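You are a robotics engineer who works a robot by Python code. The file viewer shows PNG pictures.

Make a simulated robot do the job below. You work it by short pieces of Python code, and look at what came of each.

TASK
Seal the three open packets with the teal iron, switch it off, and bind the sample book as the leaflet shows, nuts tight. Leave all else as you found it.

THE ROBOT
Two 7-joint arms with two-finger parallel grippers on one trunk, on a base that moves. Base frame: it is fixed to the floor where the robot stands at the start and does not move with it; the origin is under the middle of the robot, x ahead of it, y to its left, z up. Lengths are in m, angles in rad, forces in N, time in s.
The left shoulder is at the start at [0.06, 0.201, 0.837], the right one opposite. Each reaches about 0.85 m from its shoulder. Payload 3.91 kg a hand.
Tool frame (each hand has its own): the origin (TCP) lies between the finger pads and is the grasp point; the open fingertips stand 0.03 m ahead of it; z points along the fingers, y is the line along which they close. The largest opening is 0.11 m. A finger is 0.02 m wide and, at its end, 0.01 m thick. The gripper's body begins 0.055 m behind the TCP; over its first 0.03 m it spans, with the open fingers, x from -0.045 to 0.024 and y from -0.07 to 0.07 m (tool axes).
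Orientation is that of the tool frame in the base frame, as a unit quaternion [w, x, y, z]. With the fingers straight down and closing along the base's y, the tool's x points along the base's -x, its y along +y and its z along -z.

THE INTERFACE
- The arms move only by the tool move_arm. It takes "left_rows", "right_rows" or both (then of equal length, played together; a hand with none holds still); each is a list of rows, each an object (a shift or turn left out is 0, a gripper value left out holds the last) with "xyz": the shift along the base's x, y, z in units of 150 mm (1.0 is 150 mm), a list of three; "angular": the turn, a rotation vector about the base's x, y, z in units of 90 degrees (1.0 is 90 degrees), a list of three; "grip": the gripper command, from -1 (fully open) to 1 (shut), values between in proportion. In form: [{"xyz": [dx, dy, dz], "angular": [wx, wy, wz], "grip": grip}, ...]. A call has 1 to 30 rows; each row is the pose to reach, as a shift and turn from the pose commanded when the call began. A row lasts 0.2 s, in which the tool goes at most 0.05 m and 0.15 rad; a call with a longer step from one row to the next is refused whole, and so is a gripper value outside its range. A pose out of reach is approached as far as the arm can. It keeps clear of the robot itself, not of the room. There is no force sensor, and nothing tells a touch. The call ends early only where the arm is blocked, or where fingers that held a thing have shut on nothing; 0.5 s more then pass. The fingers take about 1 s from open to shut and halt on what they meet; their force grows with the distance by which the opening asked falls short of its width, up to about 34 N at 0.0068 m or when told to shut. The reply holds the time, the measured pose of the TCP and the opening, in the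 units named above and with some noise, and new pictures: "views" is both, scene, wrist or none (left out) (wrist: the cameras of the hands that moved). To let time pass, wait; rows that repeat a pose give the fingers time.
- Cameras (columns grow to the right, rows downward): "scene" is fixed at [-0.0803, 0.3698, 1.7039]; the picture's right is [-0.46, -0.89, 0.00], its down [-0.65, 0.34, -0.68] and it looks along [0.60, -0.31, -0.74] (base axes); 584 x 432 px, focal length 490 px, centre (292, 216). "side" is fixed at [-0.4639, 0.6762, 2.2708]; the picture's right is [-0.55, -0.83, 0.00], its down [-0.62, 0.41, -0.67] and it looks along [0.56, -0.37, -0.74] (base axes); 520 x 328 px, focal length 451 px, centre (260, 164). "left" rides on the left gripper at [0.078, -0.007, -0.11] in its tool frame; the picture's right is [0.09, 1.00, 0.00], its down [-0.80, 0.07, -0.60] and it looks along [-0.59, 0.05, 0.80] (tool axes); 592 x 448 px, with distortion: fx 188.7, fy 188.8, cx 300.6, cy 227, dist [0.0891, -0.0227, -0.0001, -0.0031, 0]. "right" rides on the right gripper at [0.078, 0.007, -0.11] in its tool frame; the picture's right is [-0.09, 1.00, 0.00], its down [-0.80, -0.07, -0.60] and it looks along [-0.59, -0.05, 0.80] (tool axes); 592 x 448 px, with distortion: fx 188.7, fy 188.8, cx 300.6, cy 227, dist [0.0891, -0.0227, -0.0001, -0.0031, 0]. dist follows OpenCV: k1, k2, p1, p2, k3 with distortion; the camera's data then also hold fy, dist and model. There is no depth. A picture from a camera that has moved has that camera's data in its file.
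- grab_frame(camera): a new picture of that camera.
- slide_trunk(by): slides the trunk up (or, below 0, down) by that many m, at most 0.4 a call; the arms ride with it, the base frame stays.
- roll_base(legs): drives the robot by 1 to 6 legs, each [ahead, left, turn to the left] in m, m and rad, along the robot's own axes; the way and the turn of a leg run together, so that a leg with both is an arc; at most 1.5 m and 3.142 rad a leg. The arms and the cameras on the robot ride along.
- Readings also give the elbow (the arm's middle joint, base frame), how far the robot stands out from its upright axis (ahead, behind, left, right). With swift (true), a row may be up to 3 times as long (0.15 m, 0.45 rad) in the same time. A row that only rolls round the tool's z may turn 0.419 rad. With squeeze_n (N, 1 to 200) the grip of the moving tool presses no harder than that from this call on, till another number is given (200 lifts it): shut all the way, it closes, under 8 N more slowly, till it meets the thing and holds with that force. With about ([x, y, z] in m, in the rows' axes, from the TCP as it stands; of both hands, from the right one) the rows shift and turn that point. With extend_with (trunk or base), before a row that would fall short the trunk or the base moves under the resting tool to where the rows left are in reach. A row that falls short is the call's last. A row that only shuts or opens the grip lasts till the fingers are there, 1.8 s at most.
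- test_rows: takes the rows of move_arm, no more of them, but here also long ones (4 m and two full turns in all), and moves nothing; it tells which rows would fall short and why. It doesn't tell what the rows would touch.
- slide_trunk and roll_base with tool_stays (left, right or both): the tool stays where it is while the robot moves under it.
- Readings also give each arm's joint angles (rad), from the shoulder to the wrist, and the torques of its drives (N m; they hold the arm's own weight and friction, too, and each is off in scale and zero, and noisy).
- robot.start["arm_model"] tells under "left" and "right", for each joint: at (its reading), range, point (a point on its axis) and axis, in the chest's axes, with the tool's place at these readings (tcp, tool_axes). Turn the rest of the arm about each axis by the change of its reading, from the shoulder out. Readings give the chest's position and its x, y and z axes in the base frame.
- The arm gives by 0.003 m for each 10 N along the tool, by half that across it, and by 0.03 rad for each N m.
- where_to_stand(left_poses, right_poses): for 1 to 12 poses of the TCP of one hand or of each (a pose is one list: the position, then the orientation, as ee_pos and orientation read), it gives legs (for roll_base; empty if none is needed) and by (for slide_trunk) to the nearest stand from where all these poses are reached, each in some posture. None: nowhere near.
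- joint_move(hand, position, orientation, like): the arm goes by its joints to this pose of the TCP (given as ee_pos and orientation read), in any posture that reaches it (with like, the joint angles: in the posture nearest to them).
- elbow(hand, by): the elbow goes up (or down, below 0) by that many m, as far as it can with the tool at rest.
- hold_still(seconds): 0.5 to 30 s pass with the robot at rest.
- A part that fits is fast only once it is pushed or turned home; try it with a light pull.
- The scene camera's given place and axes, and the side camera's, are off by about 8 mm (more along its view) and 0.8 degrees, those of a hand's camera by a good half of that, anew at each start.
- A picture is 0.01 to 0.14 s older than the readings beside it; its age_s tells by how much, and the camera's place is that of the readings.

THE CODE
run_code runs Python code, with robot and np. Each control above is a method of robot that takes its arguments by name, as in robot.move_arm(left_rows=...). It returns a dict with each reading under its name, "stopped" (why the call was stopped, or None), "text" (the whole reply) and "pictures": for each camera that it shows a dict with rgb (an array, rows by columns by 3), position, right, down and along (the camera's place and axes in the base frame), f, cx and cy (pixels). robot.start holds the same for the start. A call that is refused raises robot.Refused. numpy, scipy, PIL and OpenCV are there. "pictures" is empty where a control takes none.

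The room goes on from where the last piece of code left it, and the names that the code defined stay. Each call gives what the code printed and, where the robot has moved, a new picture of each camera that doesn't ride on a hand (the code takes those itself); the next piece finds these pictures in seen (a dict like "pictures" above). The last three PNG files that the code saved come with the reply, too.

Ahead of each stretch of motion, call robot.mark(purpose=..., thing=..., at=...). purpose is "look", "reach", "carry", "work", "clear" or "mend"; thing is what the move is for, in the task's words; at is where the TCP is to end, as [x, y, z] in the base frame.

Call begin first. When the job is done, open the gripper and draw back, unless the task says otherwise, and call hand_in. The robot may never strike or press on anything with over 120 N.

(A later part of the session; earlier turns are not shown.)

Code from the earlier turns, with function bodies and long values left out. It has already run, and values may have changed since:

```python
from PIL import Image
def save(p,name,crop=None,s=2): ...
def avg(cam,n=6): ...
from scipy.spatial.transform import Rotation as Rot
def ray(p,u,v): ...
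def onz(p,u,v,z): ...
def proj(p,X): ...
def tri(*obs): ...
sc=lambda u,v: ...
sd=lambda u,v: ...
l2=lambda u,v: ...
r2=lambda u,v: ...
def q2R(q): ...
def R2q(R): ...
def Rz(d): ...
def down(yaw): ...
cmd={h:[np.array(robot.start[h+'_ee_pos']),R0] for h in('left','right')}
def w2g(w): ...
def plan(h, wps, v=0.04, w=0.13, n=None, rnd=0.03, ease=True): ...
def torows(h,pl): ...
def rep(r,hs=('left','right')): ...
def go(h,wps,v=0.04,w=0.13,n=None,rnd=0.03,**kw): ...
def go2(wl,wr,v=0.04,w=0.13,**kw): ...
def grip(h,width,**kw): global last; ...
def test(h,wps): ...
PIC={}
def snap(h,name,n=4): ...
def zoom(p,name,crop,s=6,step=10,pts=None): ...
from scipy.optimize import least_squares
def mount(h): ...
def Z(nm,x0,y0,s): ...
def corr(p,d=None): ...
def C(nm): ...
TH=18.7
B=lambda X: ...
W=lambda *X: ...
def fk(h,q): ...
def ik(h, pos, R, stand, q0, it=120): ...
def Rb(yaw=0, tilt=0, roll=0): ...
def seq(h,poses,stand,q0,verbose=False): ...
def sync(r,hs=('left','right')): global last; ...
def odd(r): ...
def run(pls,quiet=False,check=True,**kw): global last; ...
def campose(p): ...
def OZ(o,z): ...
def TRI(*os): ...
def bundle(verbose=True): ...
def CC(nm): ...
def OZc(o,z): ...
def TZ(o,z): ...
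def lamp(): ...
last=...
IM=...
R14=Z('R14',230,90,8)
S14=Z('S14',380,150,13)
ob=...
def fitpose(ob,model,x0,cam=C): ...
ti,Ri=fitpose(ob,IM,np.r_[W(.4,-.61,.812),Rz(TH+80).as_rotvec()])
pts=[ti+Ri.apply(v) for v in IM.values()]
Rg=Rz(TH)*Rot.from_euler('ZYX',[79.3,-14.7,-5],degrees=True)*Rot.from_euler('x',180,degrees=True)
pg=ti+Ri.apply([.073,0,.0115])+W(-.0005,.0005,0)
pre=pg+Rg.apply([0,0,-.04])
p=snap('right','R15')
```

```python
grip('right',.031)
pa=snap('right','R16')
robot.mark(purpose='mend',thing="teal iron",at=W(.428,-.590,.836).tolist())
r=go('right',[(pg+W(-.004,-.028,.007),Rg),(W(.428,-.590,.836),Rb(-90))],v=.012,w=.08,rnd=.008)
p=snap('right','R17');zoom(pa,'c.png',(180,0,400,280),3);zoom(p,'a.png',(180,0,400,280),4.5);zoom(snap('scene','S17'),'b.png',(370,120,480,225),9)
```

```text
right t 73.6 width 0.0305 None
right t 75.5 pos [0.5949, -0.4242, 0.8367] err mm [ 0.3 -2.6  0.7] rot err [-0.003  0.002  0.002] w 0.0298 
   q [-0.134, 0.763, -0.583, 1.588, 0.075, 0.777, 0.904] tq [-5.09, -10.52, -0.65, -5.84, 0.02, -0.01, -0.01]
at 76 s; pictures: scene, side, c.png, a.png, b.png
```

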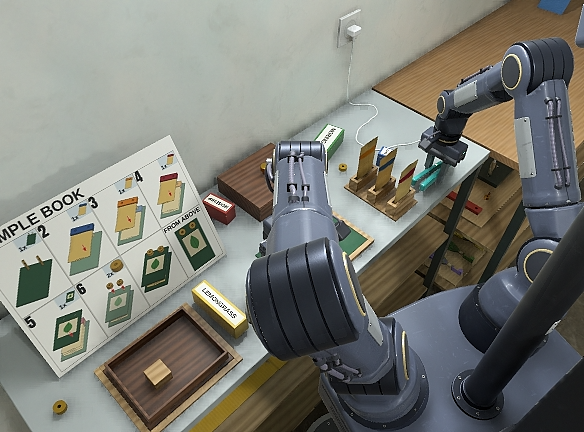

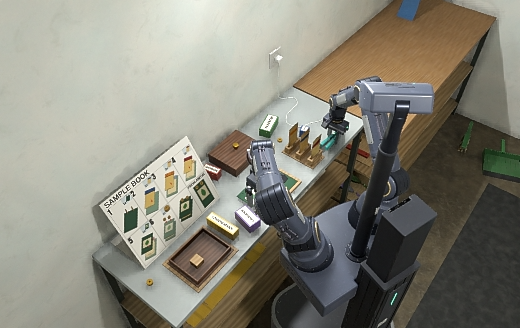

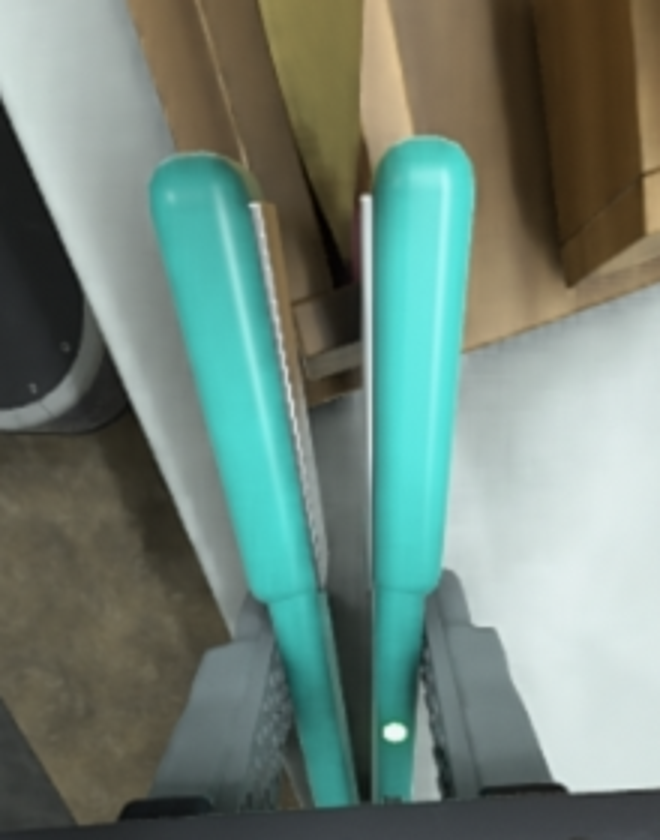

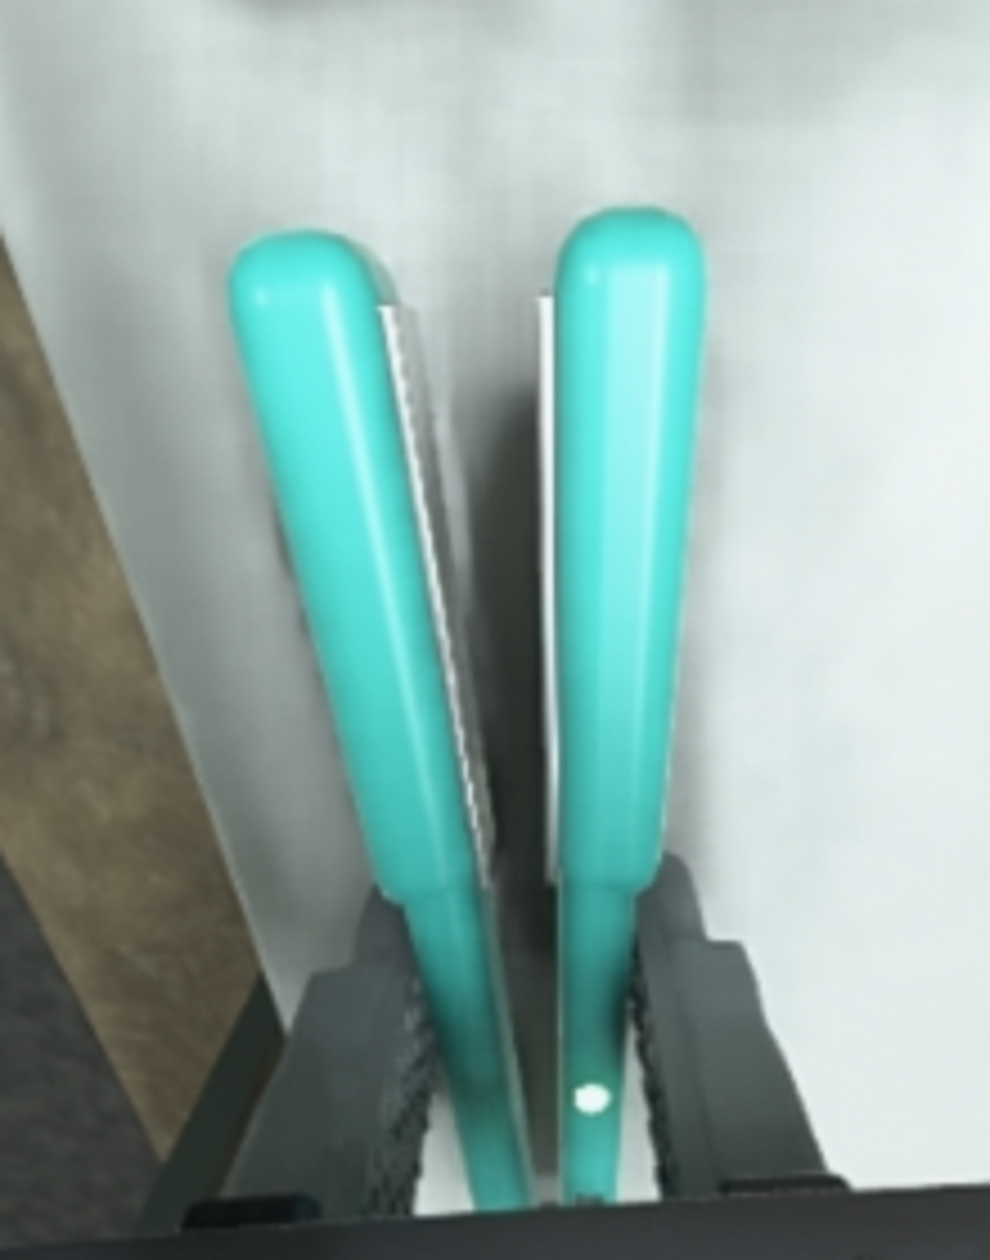

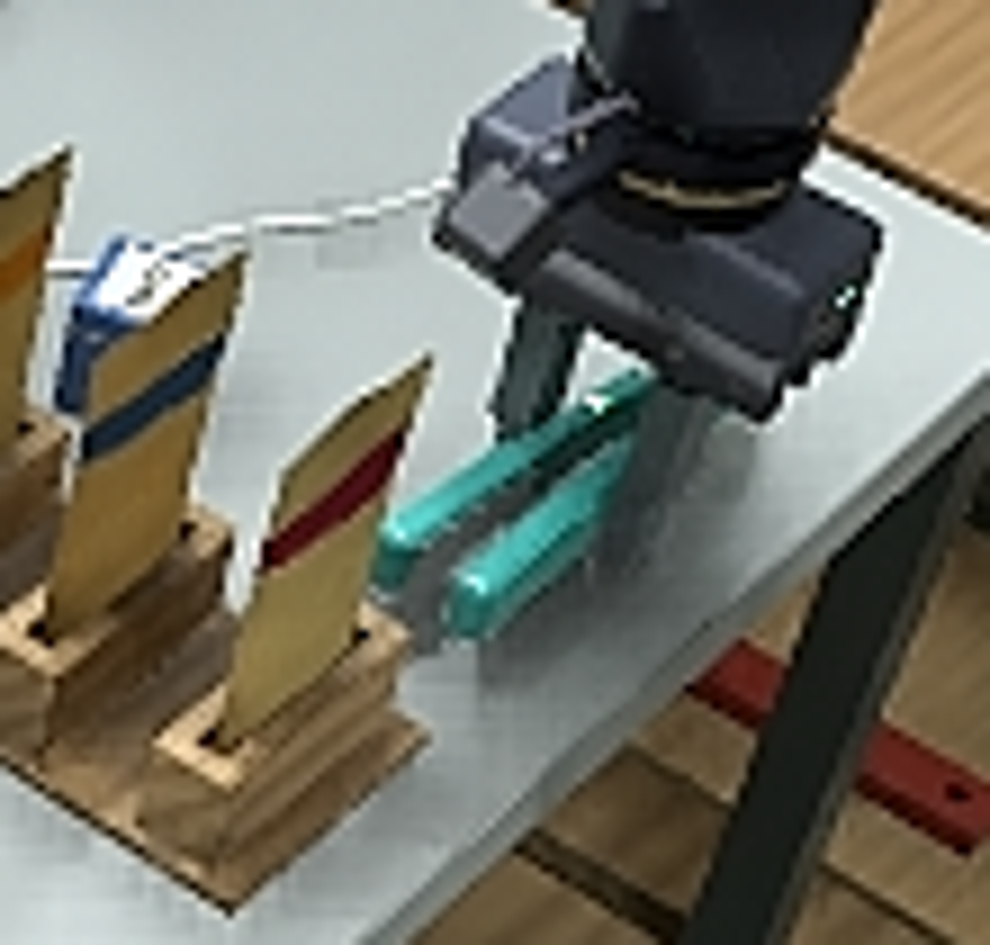

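```python
def lamppos(p,c=(311.5,244),rad=9):
    a=np.asarray(p['rgb']).astype(float);x0,y0=int(c[0])-5,int(c[1])-rad
    w=a[y0:y0+2*rad,x0:x0+11,0];m=np.clip(w-.75*w.max(),0,None)
    ys,xs=np.mgrid[:m.shape[0],:m.shape[1]];return np.round([x0+(xs*m).sum()/m.sum(),y0+(ys*m).sum()/m.sum()],2)
def strip(ps,name,crop,s):
    ims=[np.asarray(Image.fromarray(np.clip(p['rgb'],0,255).astype(np.uint8)).crop(crop).resize((int((crop[2]-crop[0])*s),int((crop[3]-crop[1])*s)),Image.BICUBIC)) for p in ps]
    Image.fromarray(np.hstack(ims)).save(name)
robot.mark(purpose='mend',thing="teal iron (try the hold while easing off)",at=cmd['right'][0].tolist())
ps=[PIC['R17']];l0=lamppos(ps[0]);print(l0)
for w in (.0168,.0232,.0264,.0296):
    grip('right',w);ps.append(avg('right',2));l=lamppos(ps[-1]);print(w,l)
    if np.abs(l-l0).max()>4: break
strip(ps,'a.png',(225,35,345,275),2.6)
```

```text
[310.86 243.68]
right t 76.7 width 0.0229 None
0.0168 [308.92 243.27]
right t 78.1 width 0.0227 None
0.0232 [313.98 250.79]
at 79 s; pictures: scene, side, a.png
```

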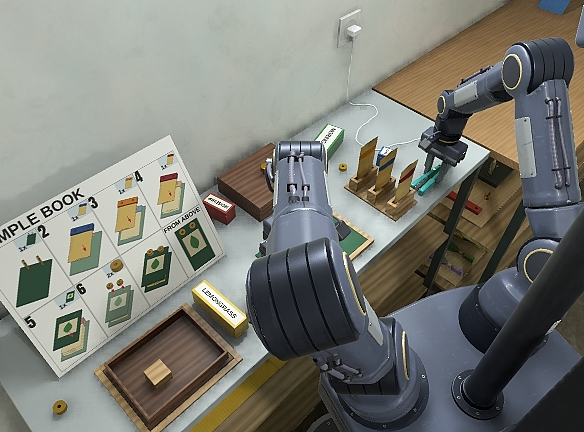

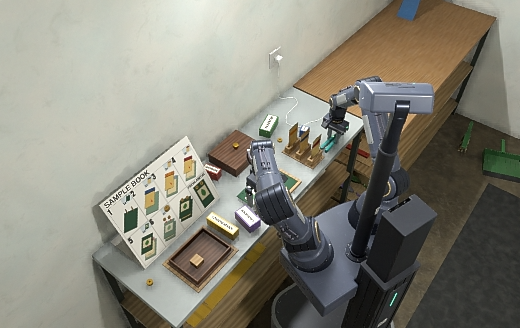

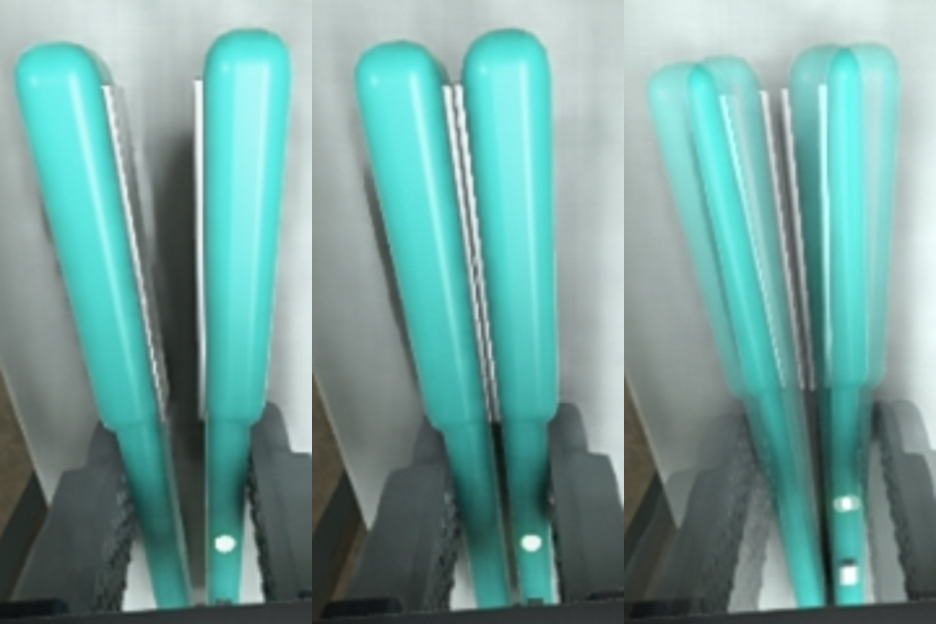

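```python
ps=[robot.grab_frame(camera='right')['pictures']['right']]
r=robot.hold_still(seconds=.5);print(r['text'])
ps.append(robot.grab_frame(camera='right')['pictures']['right'])
print(last['text'])
strip(ps,'a.png',(205,35,365,275),3.5)
```

```text
time: 79.2
left_ee_pos: [0.3802, 0.1112, 1.0239]
left_orientation: [-0.002, -0.116, 0.993, -0.002]
left_gripper_width: 0.1101
left_joint angles: [-0.574, -0.141, -0.258, 2.175, -0.386, 1.244, 0.705]
left_joint torques: [-0.76, -0.22, 0.67, -7.29, -0.08, 0.13, -0.01]
left_elbow: [0.1182, 0.2488, 1.3321]
right_ee_pos: [0.5946, -0.4227, 0.8368]
right_orientation: [0.001, 0.583, 0.812, 0.0]
right_gripper_width: 0.0245
right_joint angles: [-0.133, 0.761, -0.579, 1.593, 0.077, 0.771, 0.902]
right_joint torques: [-5.28, -10.49, -0.86, -5.82, -0.05, 0.0, 0.03]
right_elbow: [0.3888, -0.3485, 1.2676]
trunk travel left (down, up): [-0.469, 0.121]
robot x, y, heading: [0.0956, -0.0949, 0.001]
stands out: [0.559, 0.287, 0.411, 0.378]
chest position: [0.0981, -0.0944, 1.0245]
chest axes: [[1.0, 0.0, -0.0016], [0.0, 1.0, 0.0001], [0.0016, -0.0001, 1.0]]
time: 78.1
left_ee_pos: [0.3802, 0.1113, 1.0239]
left_orientation: [-0.002, -0.116, 0.993, -0.002]
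left_gripper_width: 0.1101
left_joint angles: [-0.574, -0.141, -0.258, 2.175, -0.386, 1.244, 0.705]
left_joint torques: [-0.68, -0.14, 1.2, -7.19, -0.07, 0.12, -0.01]
left_elbow: [0.1182, 0.2488, 1.3321]
right_ee_pos: [0.5949, -0.4222, 0.8371]
right_orientation: [0.002, 0.583, 0.813, -0.001]
right_gripper_width: 0.0227
right_joint angles: [-0.138, 0.761, -0.583, 1.592, 0.075, 0.771, 0.906]
right_joint torques: [-4.93, -10.36, -0.61, -5.06, 0.11, 0.11, 0.03]
right_elbow: [0.3854, -0.3499, 1.2673]
right joints allow a turn about the tool's z of: [2.793, -4.538]
trunk travel left (down, up): [-0.469, 0.121]
robot x, y, heading: [0.0956, -0.0949, 0.001]
stands out: [0.559, 0.287, 0.411, 0.377]
chest position: [0.0981, -0.0943, 1.0245]
chest axes: [[1.0, 0.0, -0.0016], [0.0, 1.0, 0.0], [0.0016, 0.0, 1.0]]
at 79 s; pictures: scene, side, a.png
```

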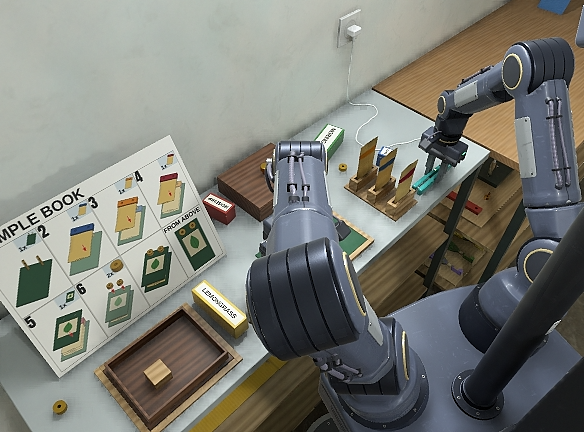

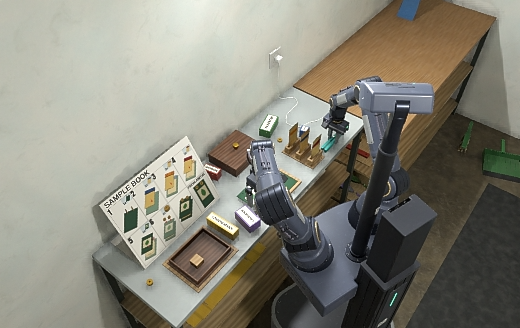

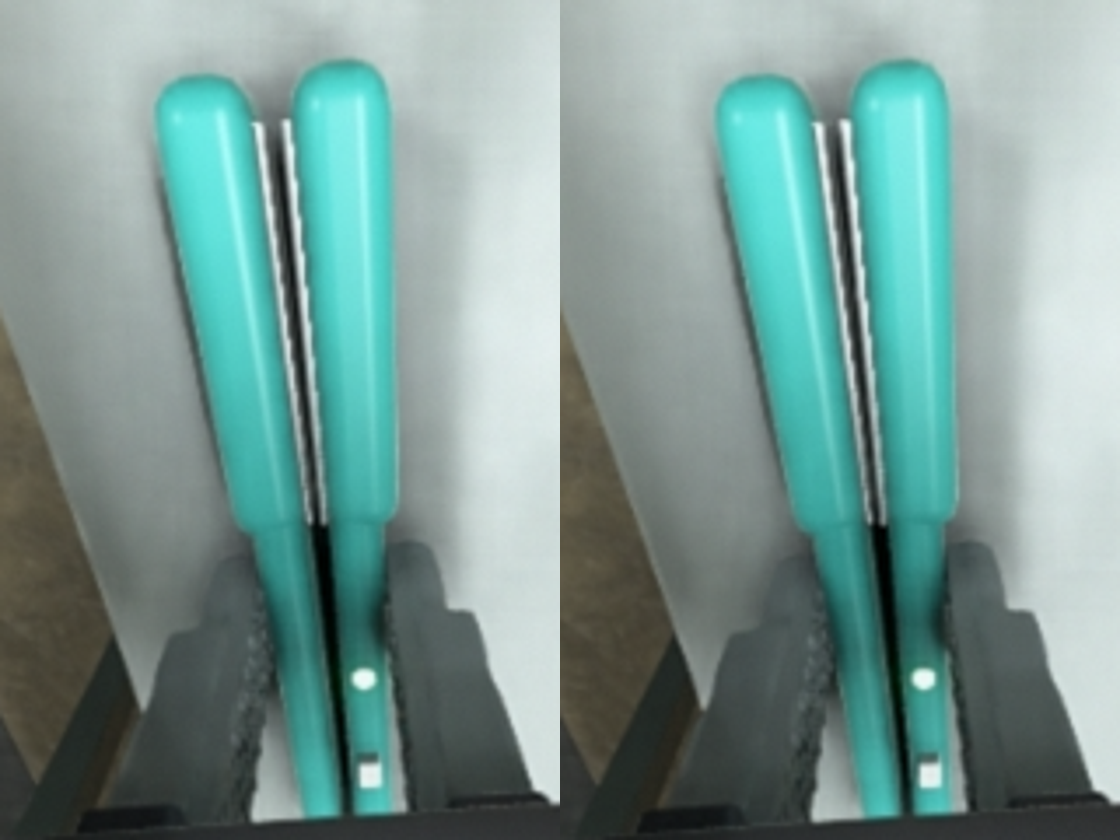

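```python
def lamppos(p,c=(311,230),rad=10):
    a=np.asarray(p['rgb']).astype(float);x0,y0=int(c[0])-5,int(c[1])-rad
    w=a[y0:y0+2*rad,x0:x0+10,0];m=np.clip(w-.8*w.max(),0,None)
    ys,xs=np.mgrid[:m.shape[0],:m.shape[1]];return np.round([x0+(xs*m).sum()/m.sum(),y0+(ys*m).sum()/m.sum()],2)
def gf(h='right'): return robot.grab_frame(camera=h)['pictures'][h]
robot.mark(purpose='mend',thing="teal iron (try the hold while easing off)",at=W(.428,-.590,.8385).tolist())
grip('right',0.0)
r=go('right',[(W(.428,-.590,.8385),None)],n=1)
ps=[gf()];print(lamppos(ps[-1]))
r=grip('right',0.0,squeeze_n=2);print(odd(r))
for i in range(3): ps.append(gf());print(lamppos(ps[-1]))
r=robot.hold_still(seconds=1);print(r['time'],r['right_gripper_width']);ps.append(gf());print(lamppos(ps[-1]))
strip(ps,'a.png',(225,35,355,275),2.4)
```

```text
right t 80.2 width 0.0228 None
right t 80.8 pos [0.5937, -0.4235, 0.8391] err mm [-0.9 -1.9  0.6] rot err [-0.     0.    -0.001] w 0.0228 
   q [-0.134, 0.756, -0.583, 1.595, 0.075, 0.775, 0.902] tq [-5.49, -10.7, -0.97, -5.48, -0.1, 0.1, -0.01]
[308.05 228.62]
right t 81.5 width 0.0234 None
{}
[308.12 228.58]
[308.1  228.57]
[308.12 228.57]
82.5 0.0235
[308.1  228.59]
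at 83 s; pictures: scene, side, a.png
```

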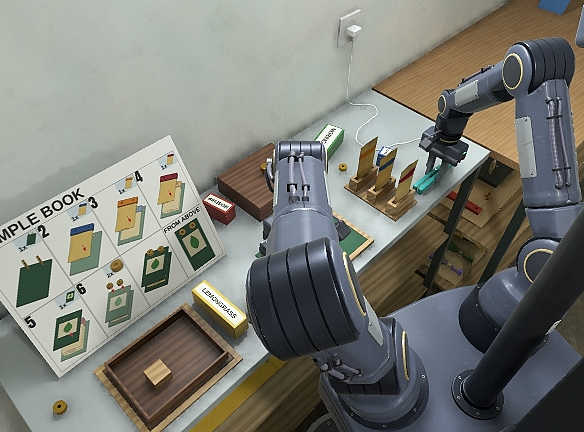

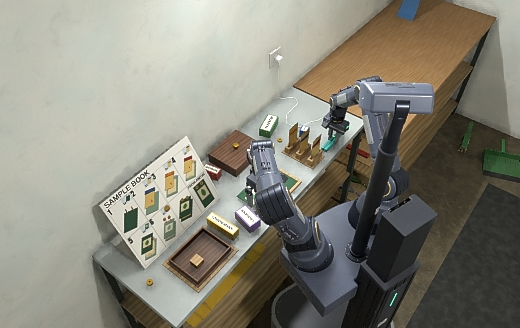

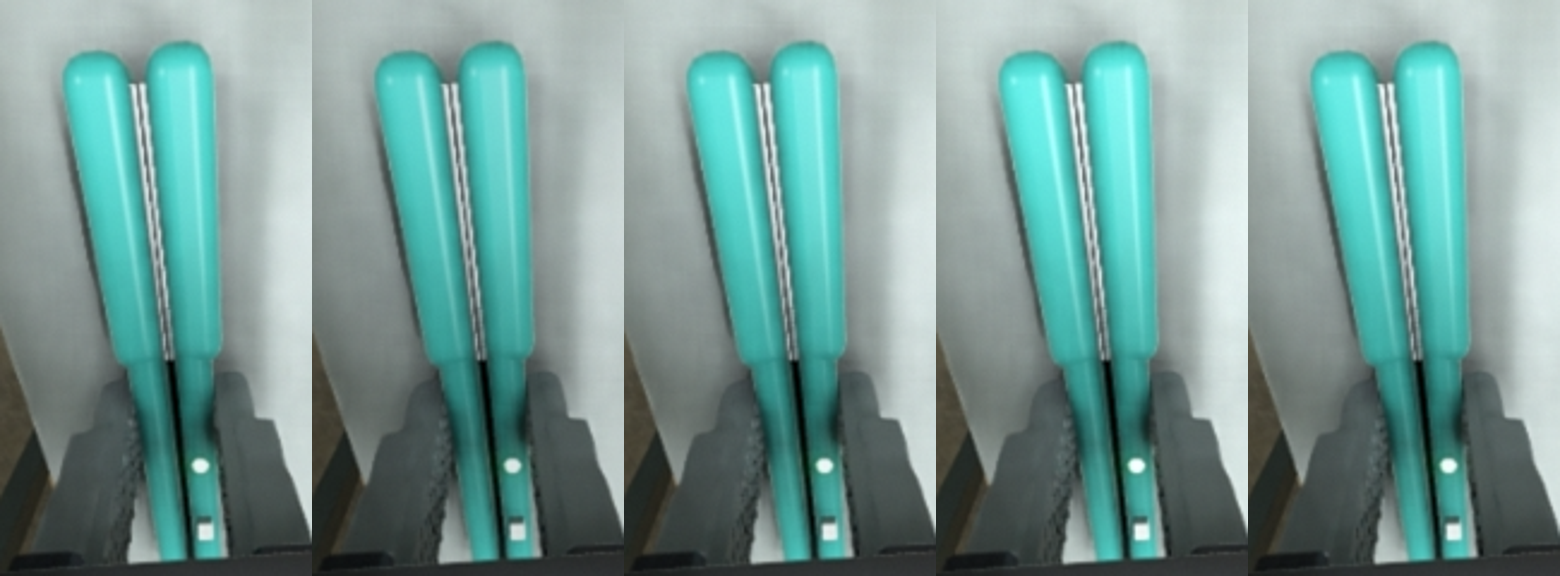

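```python
ps=[gf()]
r=grip('right',0.027);print(odd(r))
for i in range(3): ps.append(gf());print(lamppos(ps[-1]))
r=robot.hold_still(seconds=.5);print(r['time'],r['right_gripper_width']);ps.append(gf());print(lamppos(ps[-1]))
strip(ps,'a.png',(225,35,355,275),2.4)
```

```text
right t 83.6 width 0.0264 None
{}
[309.14 226.21]
[309.12 226.23]
[309.13 226.23]
84.1 0.0264
[309.   226.21]
at 84 s; pictures: scene, side, a.png
```

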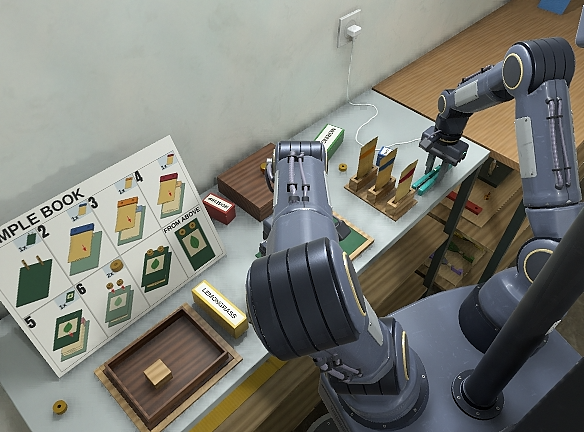

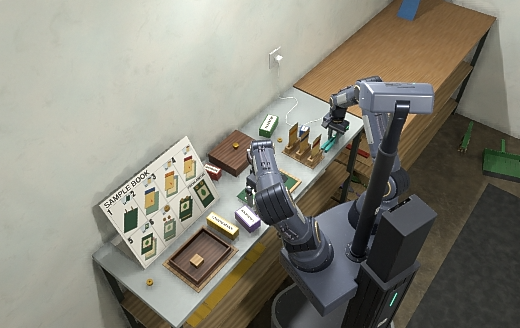

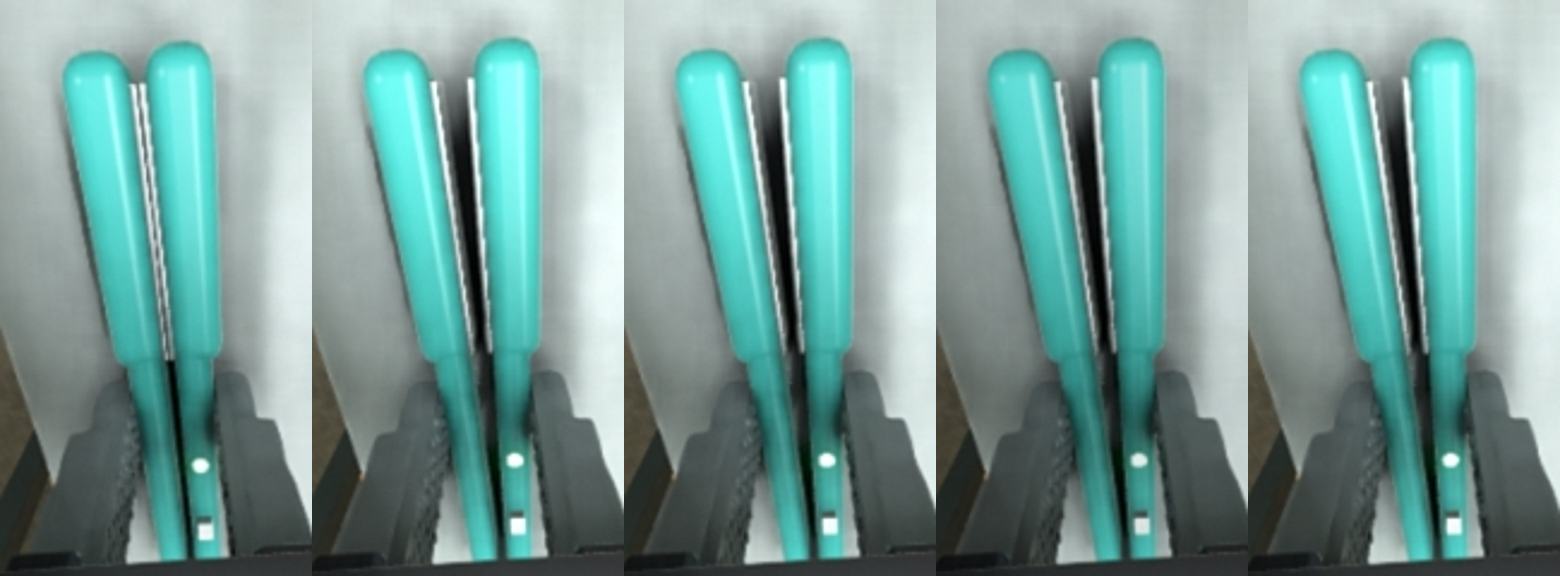

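```python
robot.mark(purpose='mend',thing="teal iron (grip anew, try gradual easing)",at=W(.428,-.590,.839).tolist())
RI=Rb(-90)
grip('right',.040,squeeze_n=200)
r=go('right',[(W(.428,-.590,.832),None)],n=2)
grip('right',.030)
pl=[(W(.428,-.590,z),RI,w2g(w)) for z,w in [(.835,.030),(.838,.0268),(.839,.0236),(.839,.0204),(.8391,.0204)]]
run({'right':pl});ps=[gf(),gf()];print(lamppos(ps[-1],(311,232)))
pl=[(W(.428,-.590,.8391+.0001*i),RI,w2g(w)) for i,w in enumerate(np.linspace(.0215,.0295,9))]
run({'right':pl});ps+=[gf(),gf()];print(lamppos(ps[-1],(311,230)))
strip(ps,'a.png',(225,35,355,275),2.8)
```

```text
right t 84.9 width 0.0401 None
right t 85.8 pos [0.5965, -0.4226, 0.8329] err mm [ 1.9 -1.   0.9] rot err [-0.004  0.001 -0.001] w 0.0401 
   q [-0.131, 0.771, -0.579, 1.59, 0.079, 0.766, 0.904] tq [-5.12, -10.09, -0.74, -5.8, -0.02, -0.06, 0.02]
right t 86.5 width 0.0289 None
right t 88.0 pos [0.5952, -0.4235, 0.8397] err mm [ 0.6 -1.9  0.6] rot err [-0.004  0.001  0.   ] w 0.0232 
   q [-0.143, 0.757, -0.586, 1.593, 0.072, 0.775, 0.909] tq [-5.35, -10.37, -0.79, -5.94, 0.0, -0.04, 0.02]
[308.31 230.63]
right t 90.7 pos [0.5947, -0.4227, 0.8399] err mm [ 0.1 -1.1  0. ] rot err [0.003 0.    0.   ] w 0.0293 
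   q [-0.138, 0.754, -0.583, 1.59, 0.075, 0.782, 0.906] tq [-5.99, -10.37, -0.72, -5.57, 0.0, -0.11, 0.07]
[310.53 225.22]
at 91 s; pictures: scene, side, a.png
```

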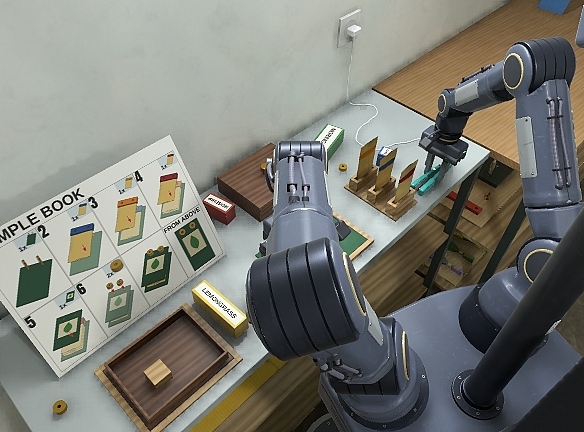

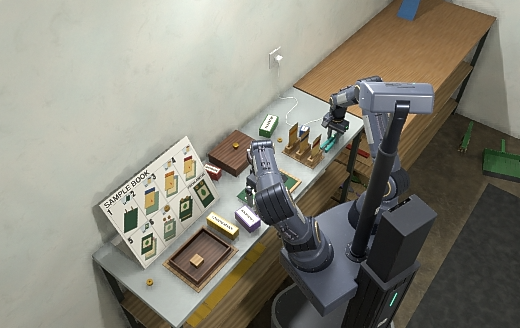

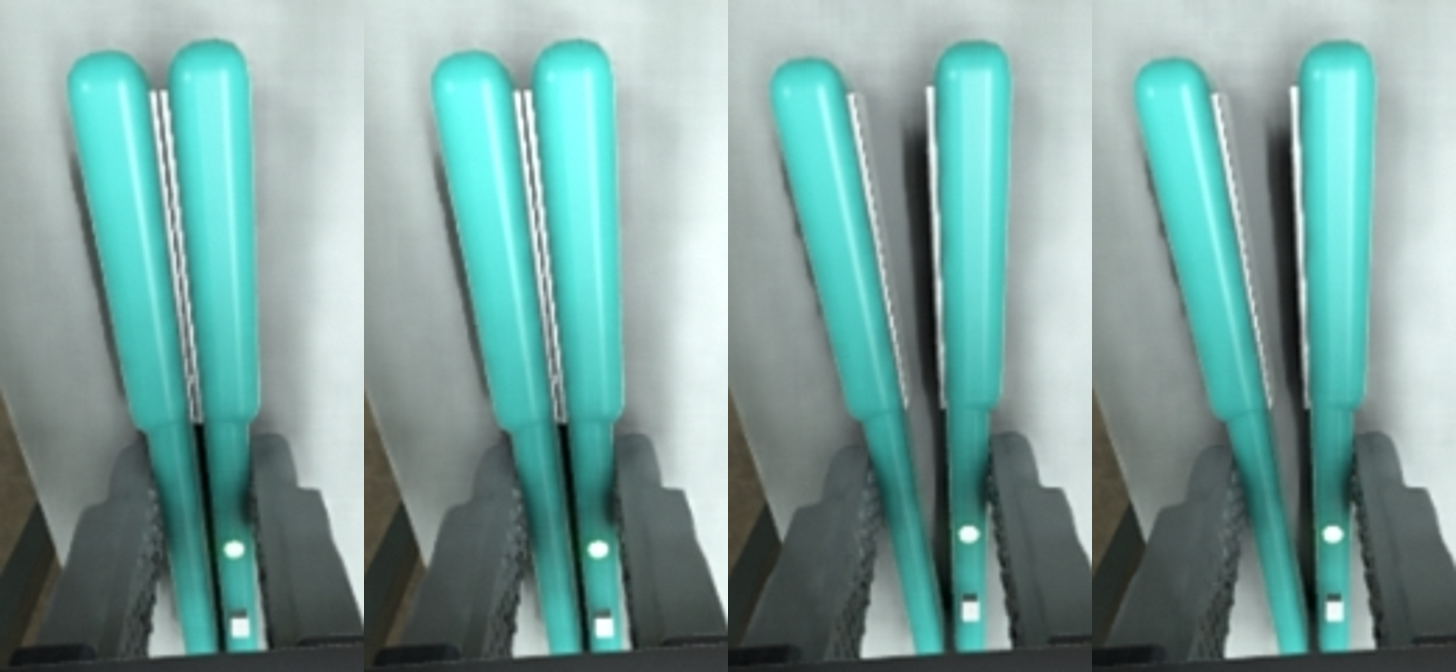

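```python
RLp=Rb(90,-45)
print(B(RLp.apply([0,0,1])),B(RLp.apply([1,0,0])))
def pair(u,vh,zc):
    # hinge at (u,vh), iron centre height zc
    pr=W(u,vh-.008,zc+.022); pl_=W(u,vh+.120,zc)-RLp.apply([0,0,.019]); return pl_,pr
for u,vh in [(.431,-.64),(.431,-.589),(.431,-.545),(.552,-.64),(.552,-.545)]:
    a,b=pair(u,vh,.931)
    t=robot.test_rows(left_rows=torows('left',[(a,RLp,0.)]),right_rows=torows('right',[(b,RI,0.)]));print(u,vh,t['text'])
    st=(.098,-.094,0,1.025);print(np.round(ik('left',a,RLp,st,[-1,1,-.2,1.3,-.7,.9,-.3])[0],2))
print(TZ(('R17',310.53,225.22),.0175))
```

```text
[ 0.     -0.7071 -0.7071] [-0.     -0.7071  0.7071]
0.431 -0.64 every row is in reach
[-1.04  1.06 -0.53  1.45 -1.86 -0.56 -1.51]
0.431 -0.589 every row is in reach
[-0.94  0.91 -0.42  1.64 -1.87 -0.47 -1.66]
0.431 -0.545 every row is in reach
[-0.84  0.8  -0.32  1.78 -1.88 -0.41 -1.77]
0.552 -0.64 every row is in reach
[-0.85  1.23 -0.69  1.08 -1.9  -0.83 -1.43]
0.552 -0.545 every row is in reach
[-0.78  1.   -0.62  1.43 -1.9  -0.78 -1.7 ]
[-0.0156  0.0084  0.0175]
at 91 s; pictures: scene, side
```

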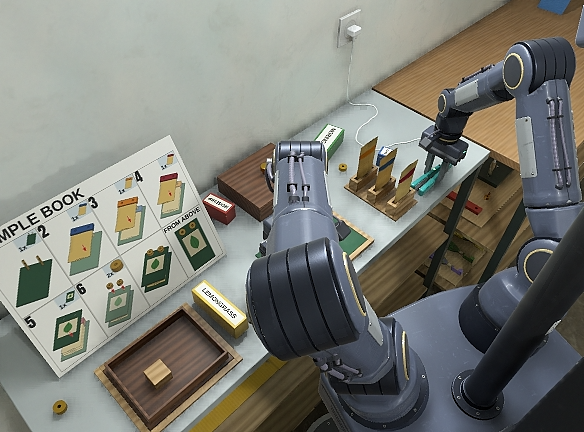

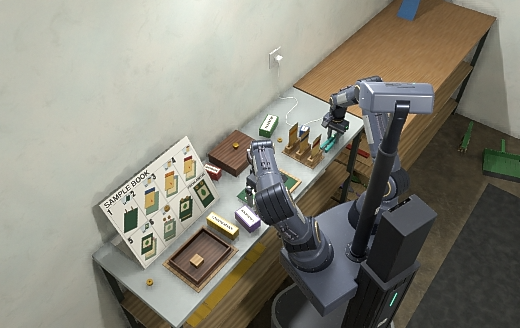

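```python
robot.mark(purpose='mend',thing="teal iron (grip at the hinge)",at=W(.428,-.667,.833).tolist())
grip('right',.044)
r=go('right',[(W(.428,-.667,.833),RI)],v=.025)
p=snap('right','R18');zoom(p,'a.png',(230,60,370,260),6,pts=None)
```

```text
right t 91.5 width 0.0436 None
right t 92.9 pos [0.6211, -0.4951, 0.8332] err mm [ 1.8 -0.5  0.2] rot err [0.004 0.002 0.   ] w 0.0436 
   q [0.052, 0.824, -0.548, 1.363, 0.098, 0.888, 0.771] tq [-5.76, -12.08, -1.03, -5.81, -0.04, -0.13, 0.05]
at 93 s; pictures: scene, side, a.png
```

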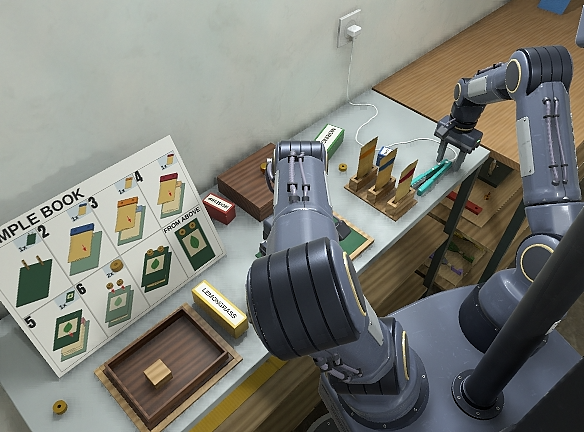

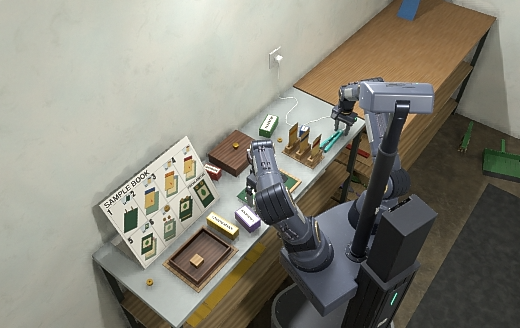

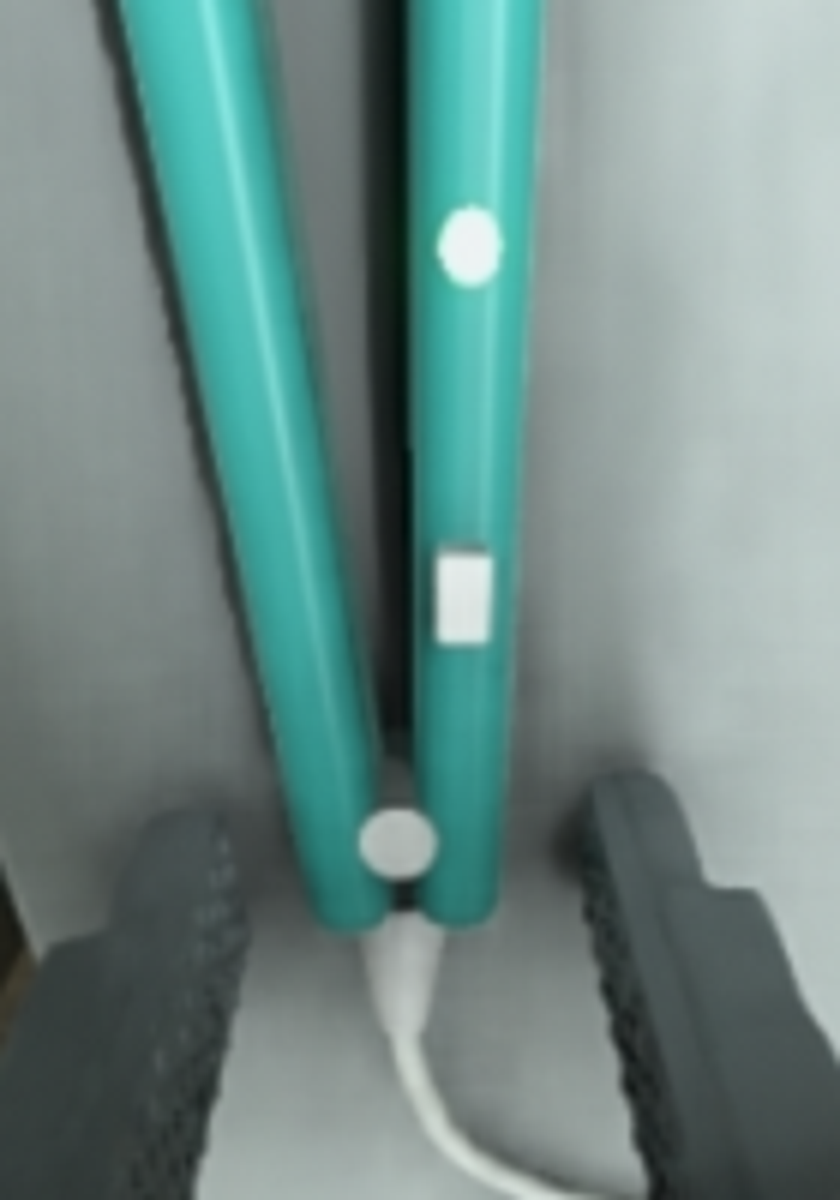

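```python
R18=Z('R18',230,60,6)
hh=TZ(R18(398,843),.010);print(hh,TZ(R18(470,246),.0105),TZ(R18(455,928),.013))
assert abs(hh[0]-.008)<.0025 and abs(hh[1])<.002
grip('right',0.0)
pa=snap('right','R19')
robot.mark(purpose='carry',thing="teal iron",at=W(.433,-.645,.953).tolist())
r=go('right',[(W(.428,-.665,.86),RI)],v=.014)
p=snap('right','R20');strip([PIC['R18'],pa,p],'a.png',(200,0,380,260),2.8);zoom(snap('scene','S20'),'b.png',(370,100,490,225),8)
```

```text
[ 0.0114 -0.0001  0.01  ] [0.0633 0.0112 0.0105] [-0.0022  0.0052  0.013 ]
Traceback (most recent call last):
  File "code39", line 4, in <module>
    assert abs(hh[0]-.008)<.0025 and abs(hh[1])<.002
           ^^^^^^^^^^^^^^^^^^^^^^^^^^^^^^^^^^^^^^^^^
AssertionError
at 93 s; pictures: none, as the robot has not moved
```

```python
r=run({'right':[(W(.4277,-.665,.833),Rb(-91.8),w2g(.034))]},quiet=True)
grip('right',0.0)
pa=snap('right','R19')
robot.mark(purpose='carry',thing="teal iron",at=W(.433,-.650,.953).tolist())
r=go('right',[(W(.429,-.663,.86),RI)],v=.014)
p=snap('right','R20');strip([PIC['R18'],pa,p],'a.png',(200,0,380,260),2.8);zoom(snap('scene','S20'),'b.png',(370,100,490,225),8)
```

```text
right t 94.5 width 0.0223 None
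right t 95.5 pos [0.6204, -0.4912, 0.8587] err mm [ 1.5 -0.7 -1.3] rot err [-0.004  0.005  0.002] w 0.0223 
   q [0.01, 0.778, -0.567, 1.37, 0.077, 0.934, 0.792] tq [-5.91, -11.74, -0.83, -6.36, -0.06, 0.08, 0.0]
at 96 s; pictures: scene, side, a.png, b.png
```

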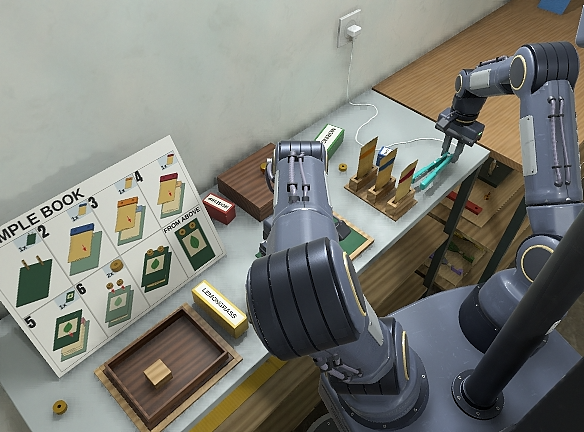

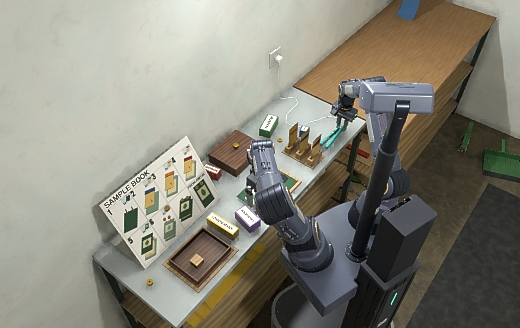

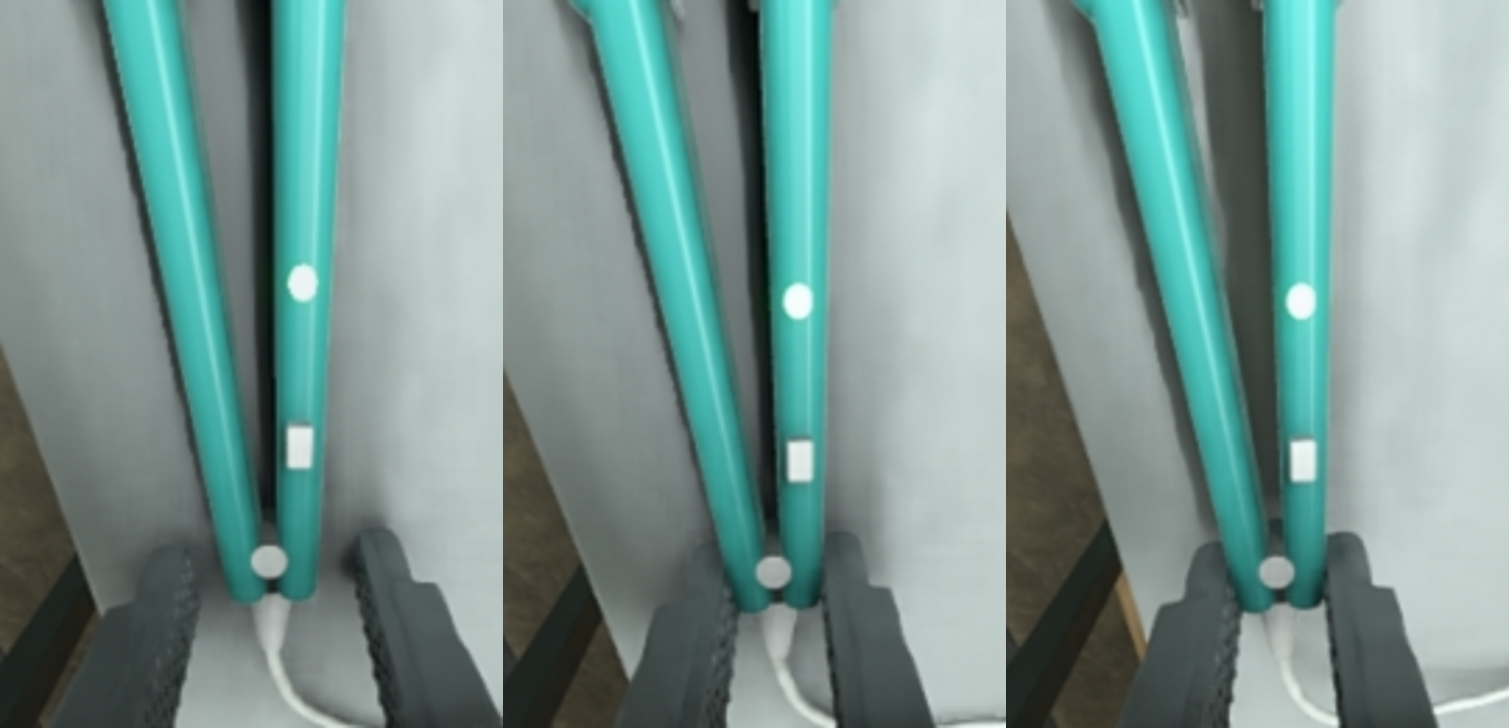

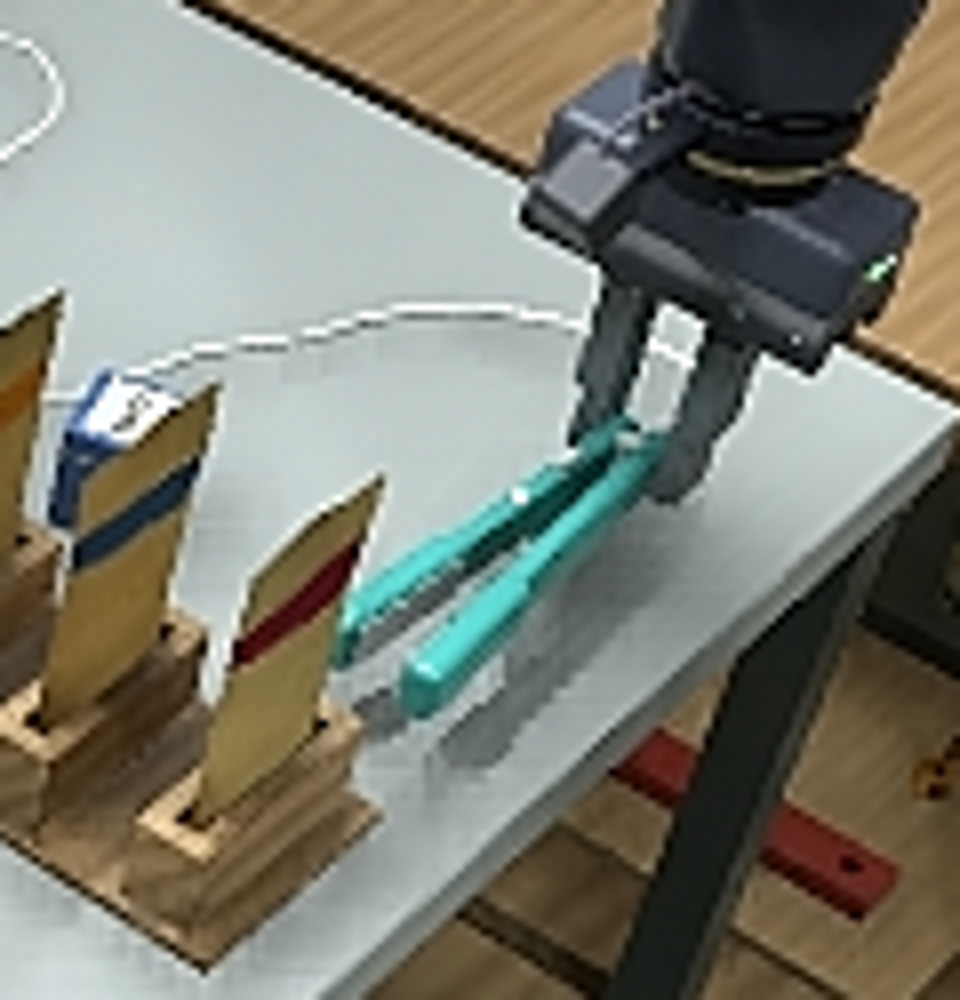

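```python
R20=Z('R20',200,0,2.8);print(TZ(R20(1276-1008,572),.010),TZ(R20(1301-1008,301),.0105))
def pair(u,vh,zc=.931,ul=None):
    pr=W(u,vh-.0085,zc+.022); pl_=W(u if ul is None else ul,vh+.118,zc)-RLp.apply([0,0,.019]); return pl_,pr
a,b=pair(.433,-.547);a=a+[0,0,.04];b=W(.433,-.651,.953)
robot.mark(purpose='carry',thing="teal iron, to the red packet's mouth",at=b.tolist())
r=go2([(W(.425,-.30,1.02),Rb(62,-32)),(a,RLp,.062)],[(b,RI)])
p=snap('left','L21');save(p,'a.png',s=2.5);snap('right','R21');zoom(snap('scene','S21'),'b.png',(340,100,490,225),7)
```

```text
[ 0.0086 -0.0008  0.01  ] [0.061  0.0093 0.0105]
left t 99.8 pos [0.5476, -0.2587, 0.9852] err mm [ 4.2 -3.9  0.8] rot err [ 0.003 -0.002  0.001] w 0.0624 
   q [-0.703, 0.707, -0.094, 1.721, 0.707, 0.361, 1.874] tq [-3.13, -9.34, 1.01, -7.13, 0.19, -0.2, 0.02]
right t 99.8 pos [0.6196, -0.4771, 0.9532] err mm [0.7 0.7 0.2] rot err [-0.004  0.005  0.002] w 0.0223 
   q [-0.106, 0.632, -0.607, 1.319, 0.017, 1.145, 0.855] tq [-5.66, -10.75, -0.57, -7.36, -0.07, -0.05, 0.07]
at 100 s; pictures: scene, side, a.png, b.png
```

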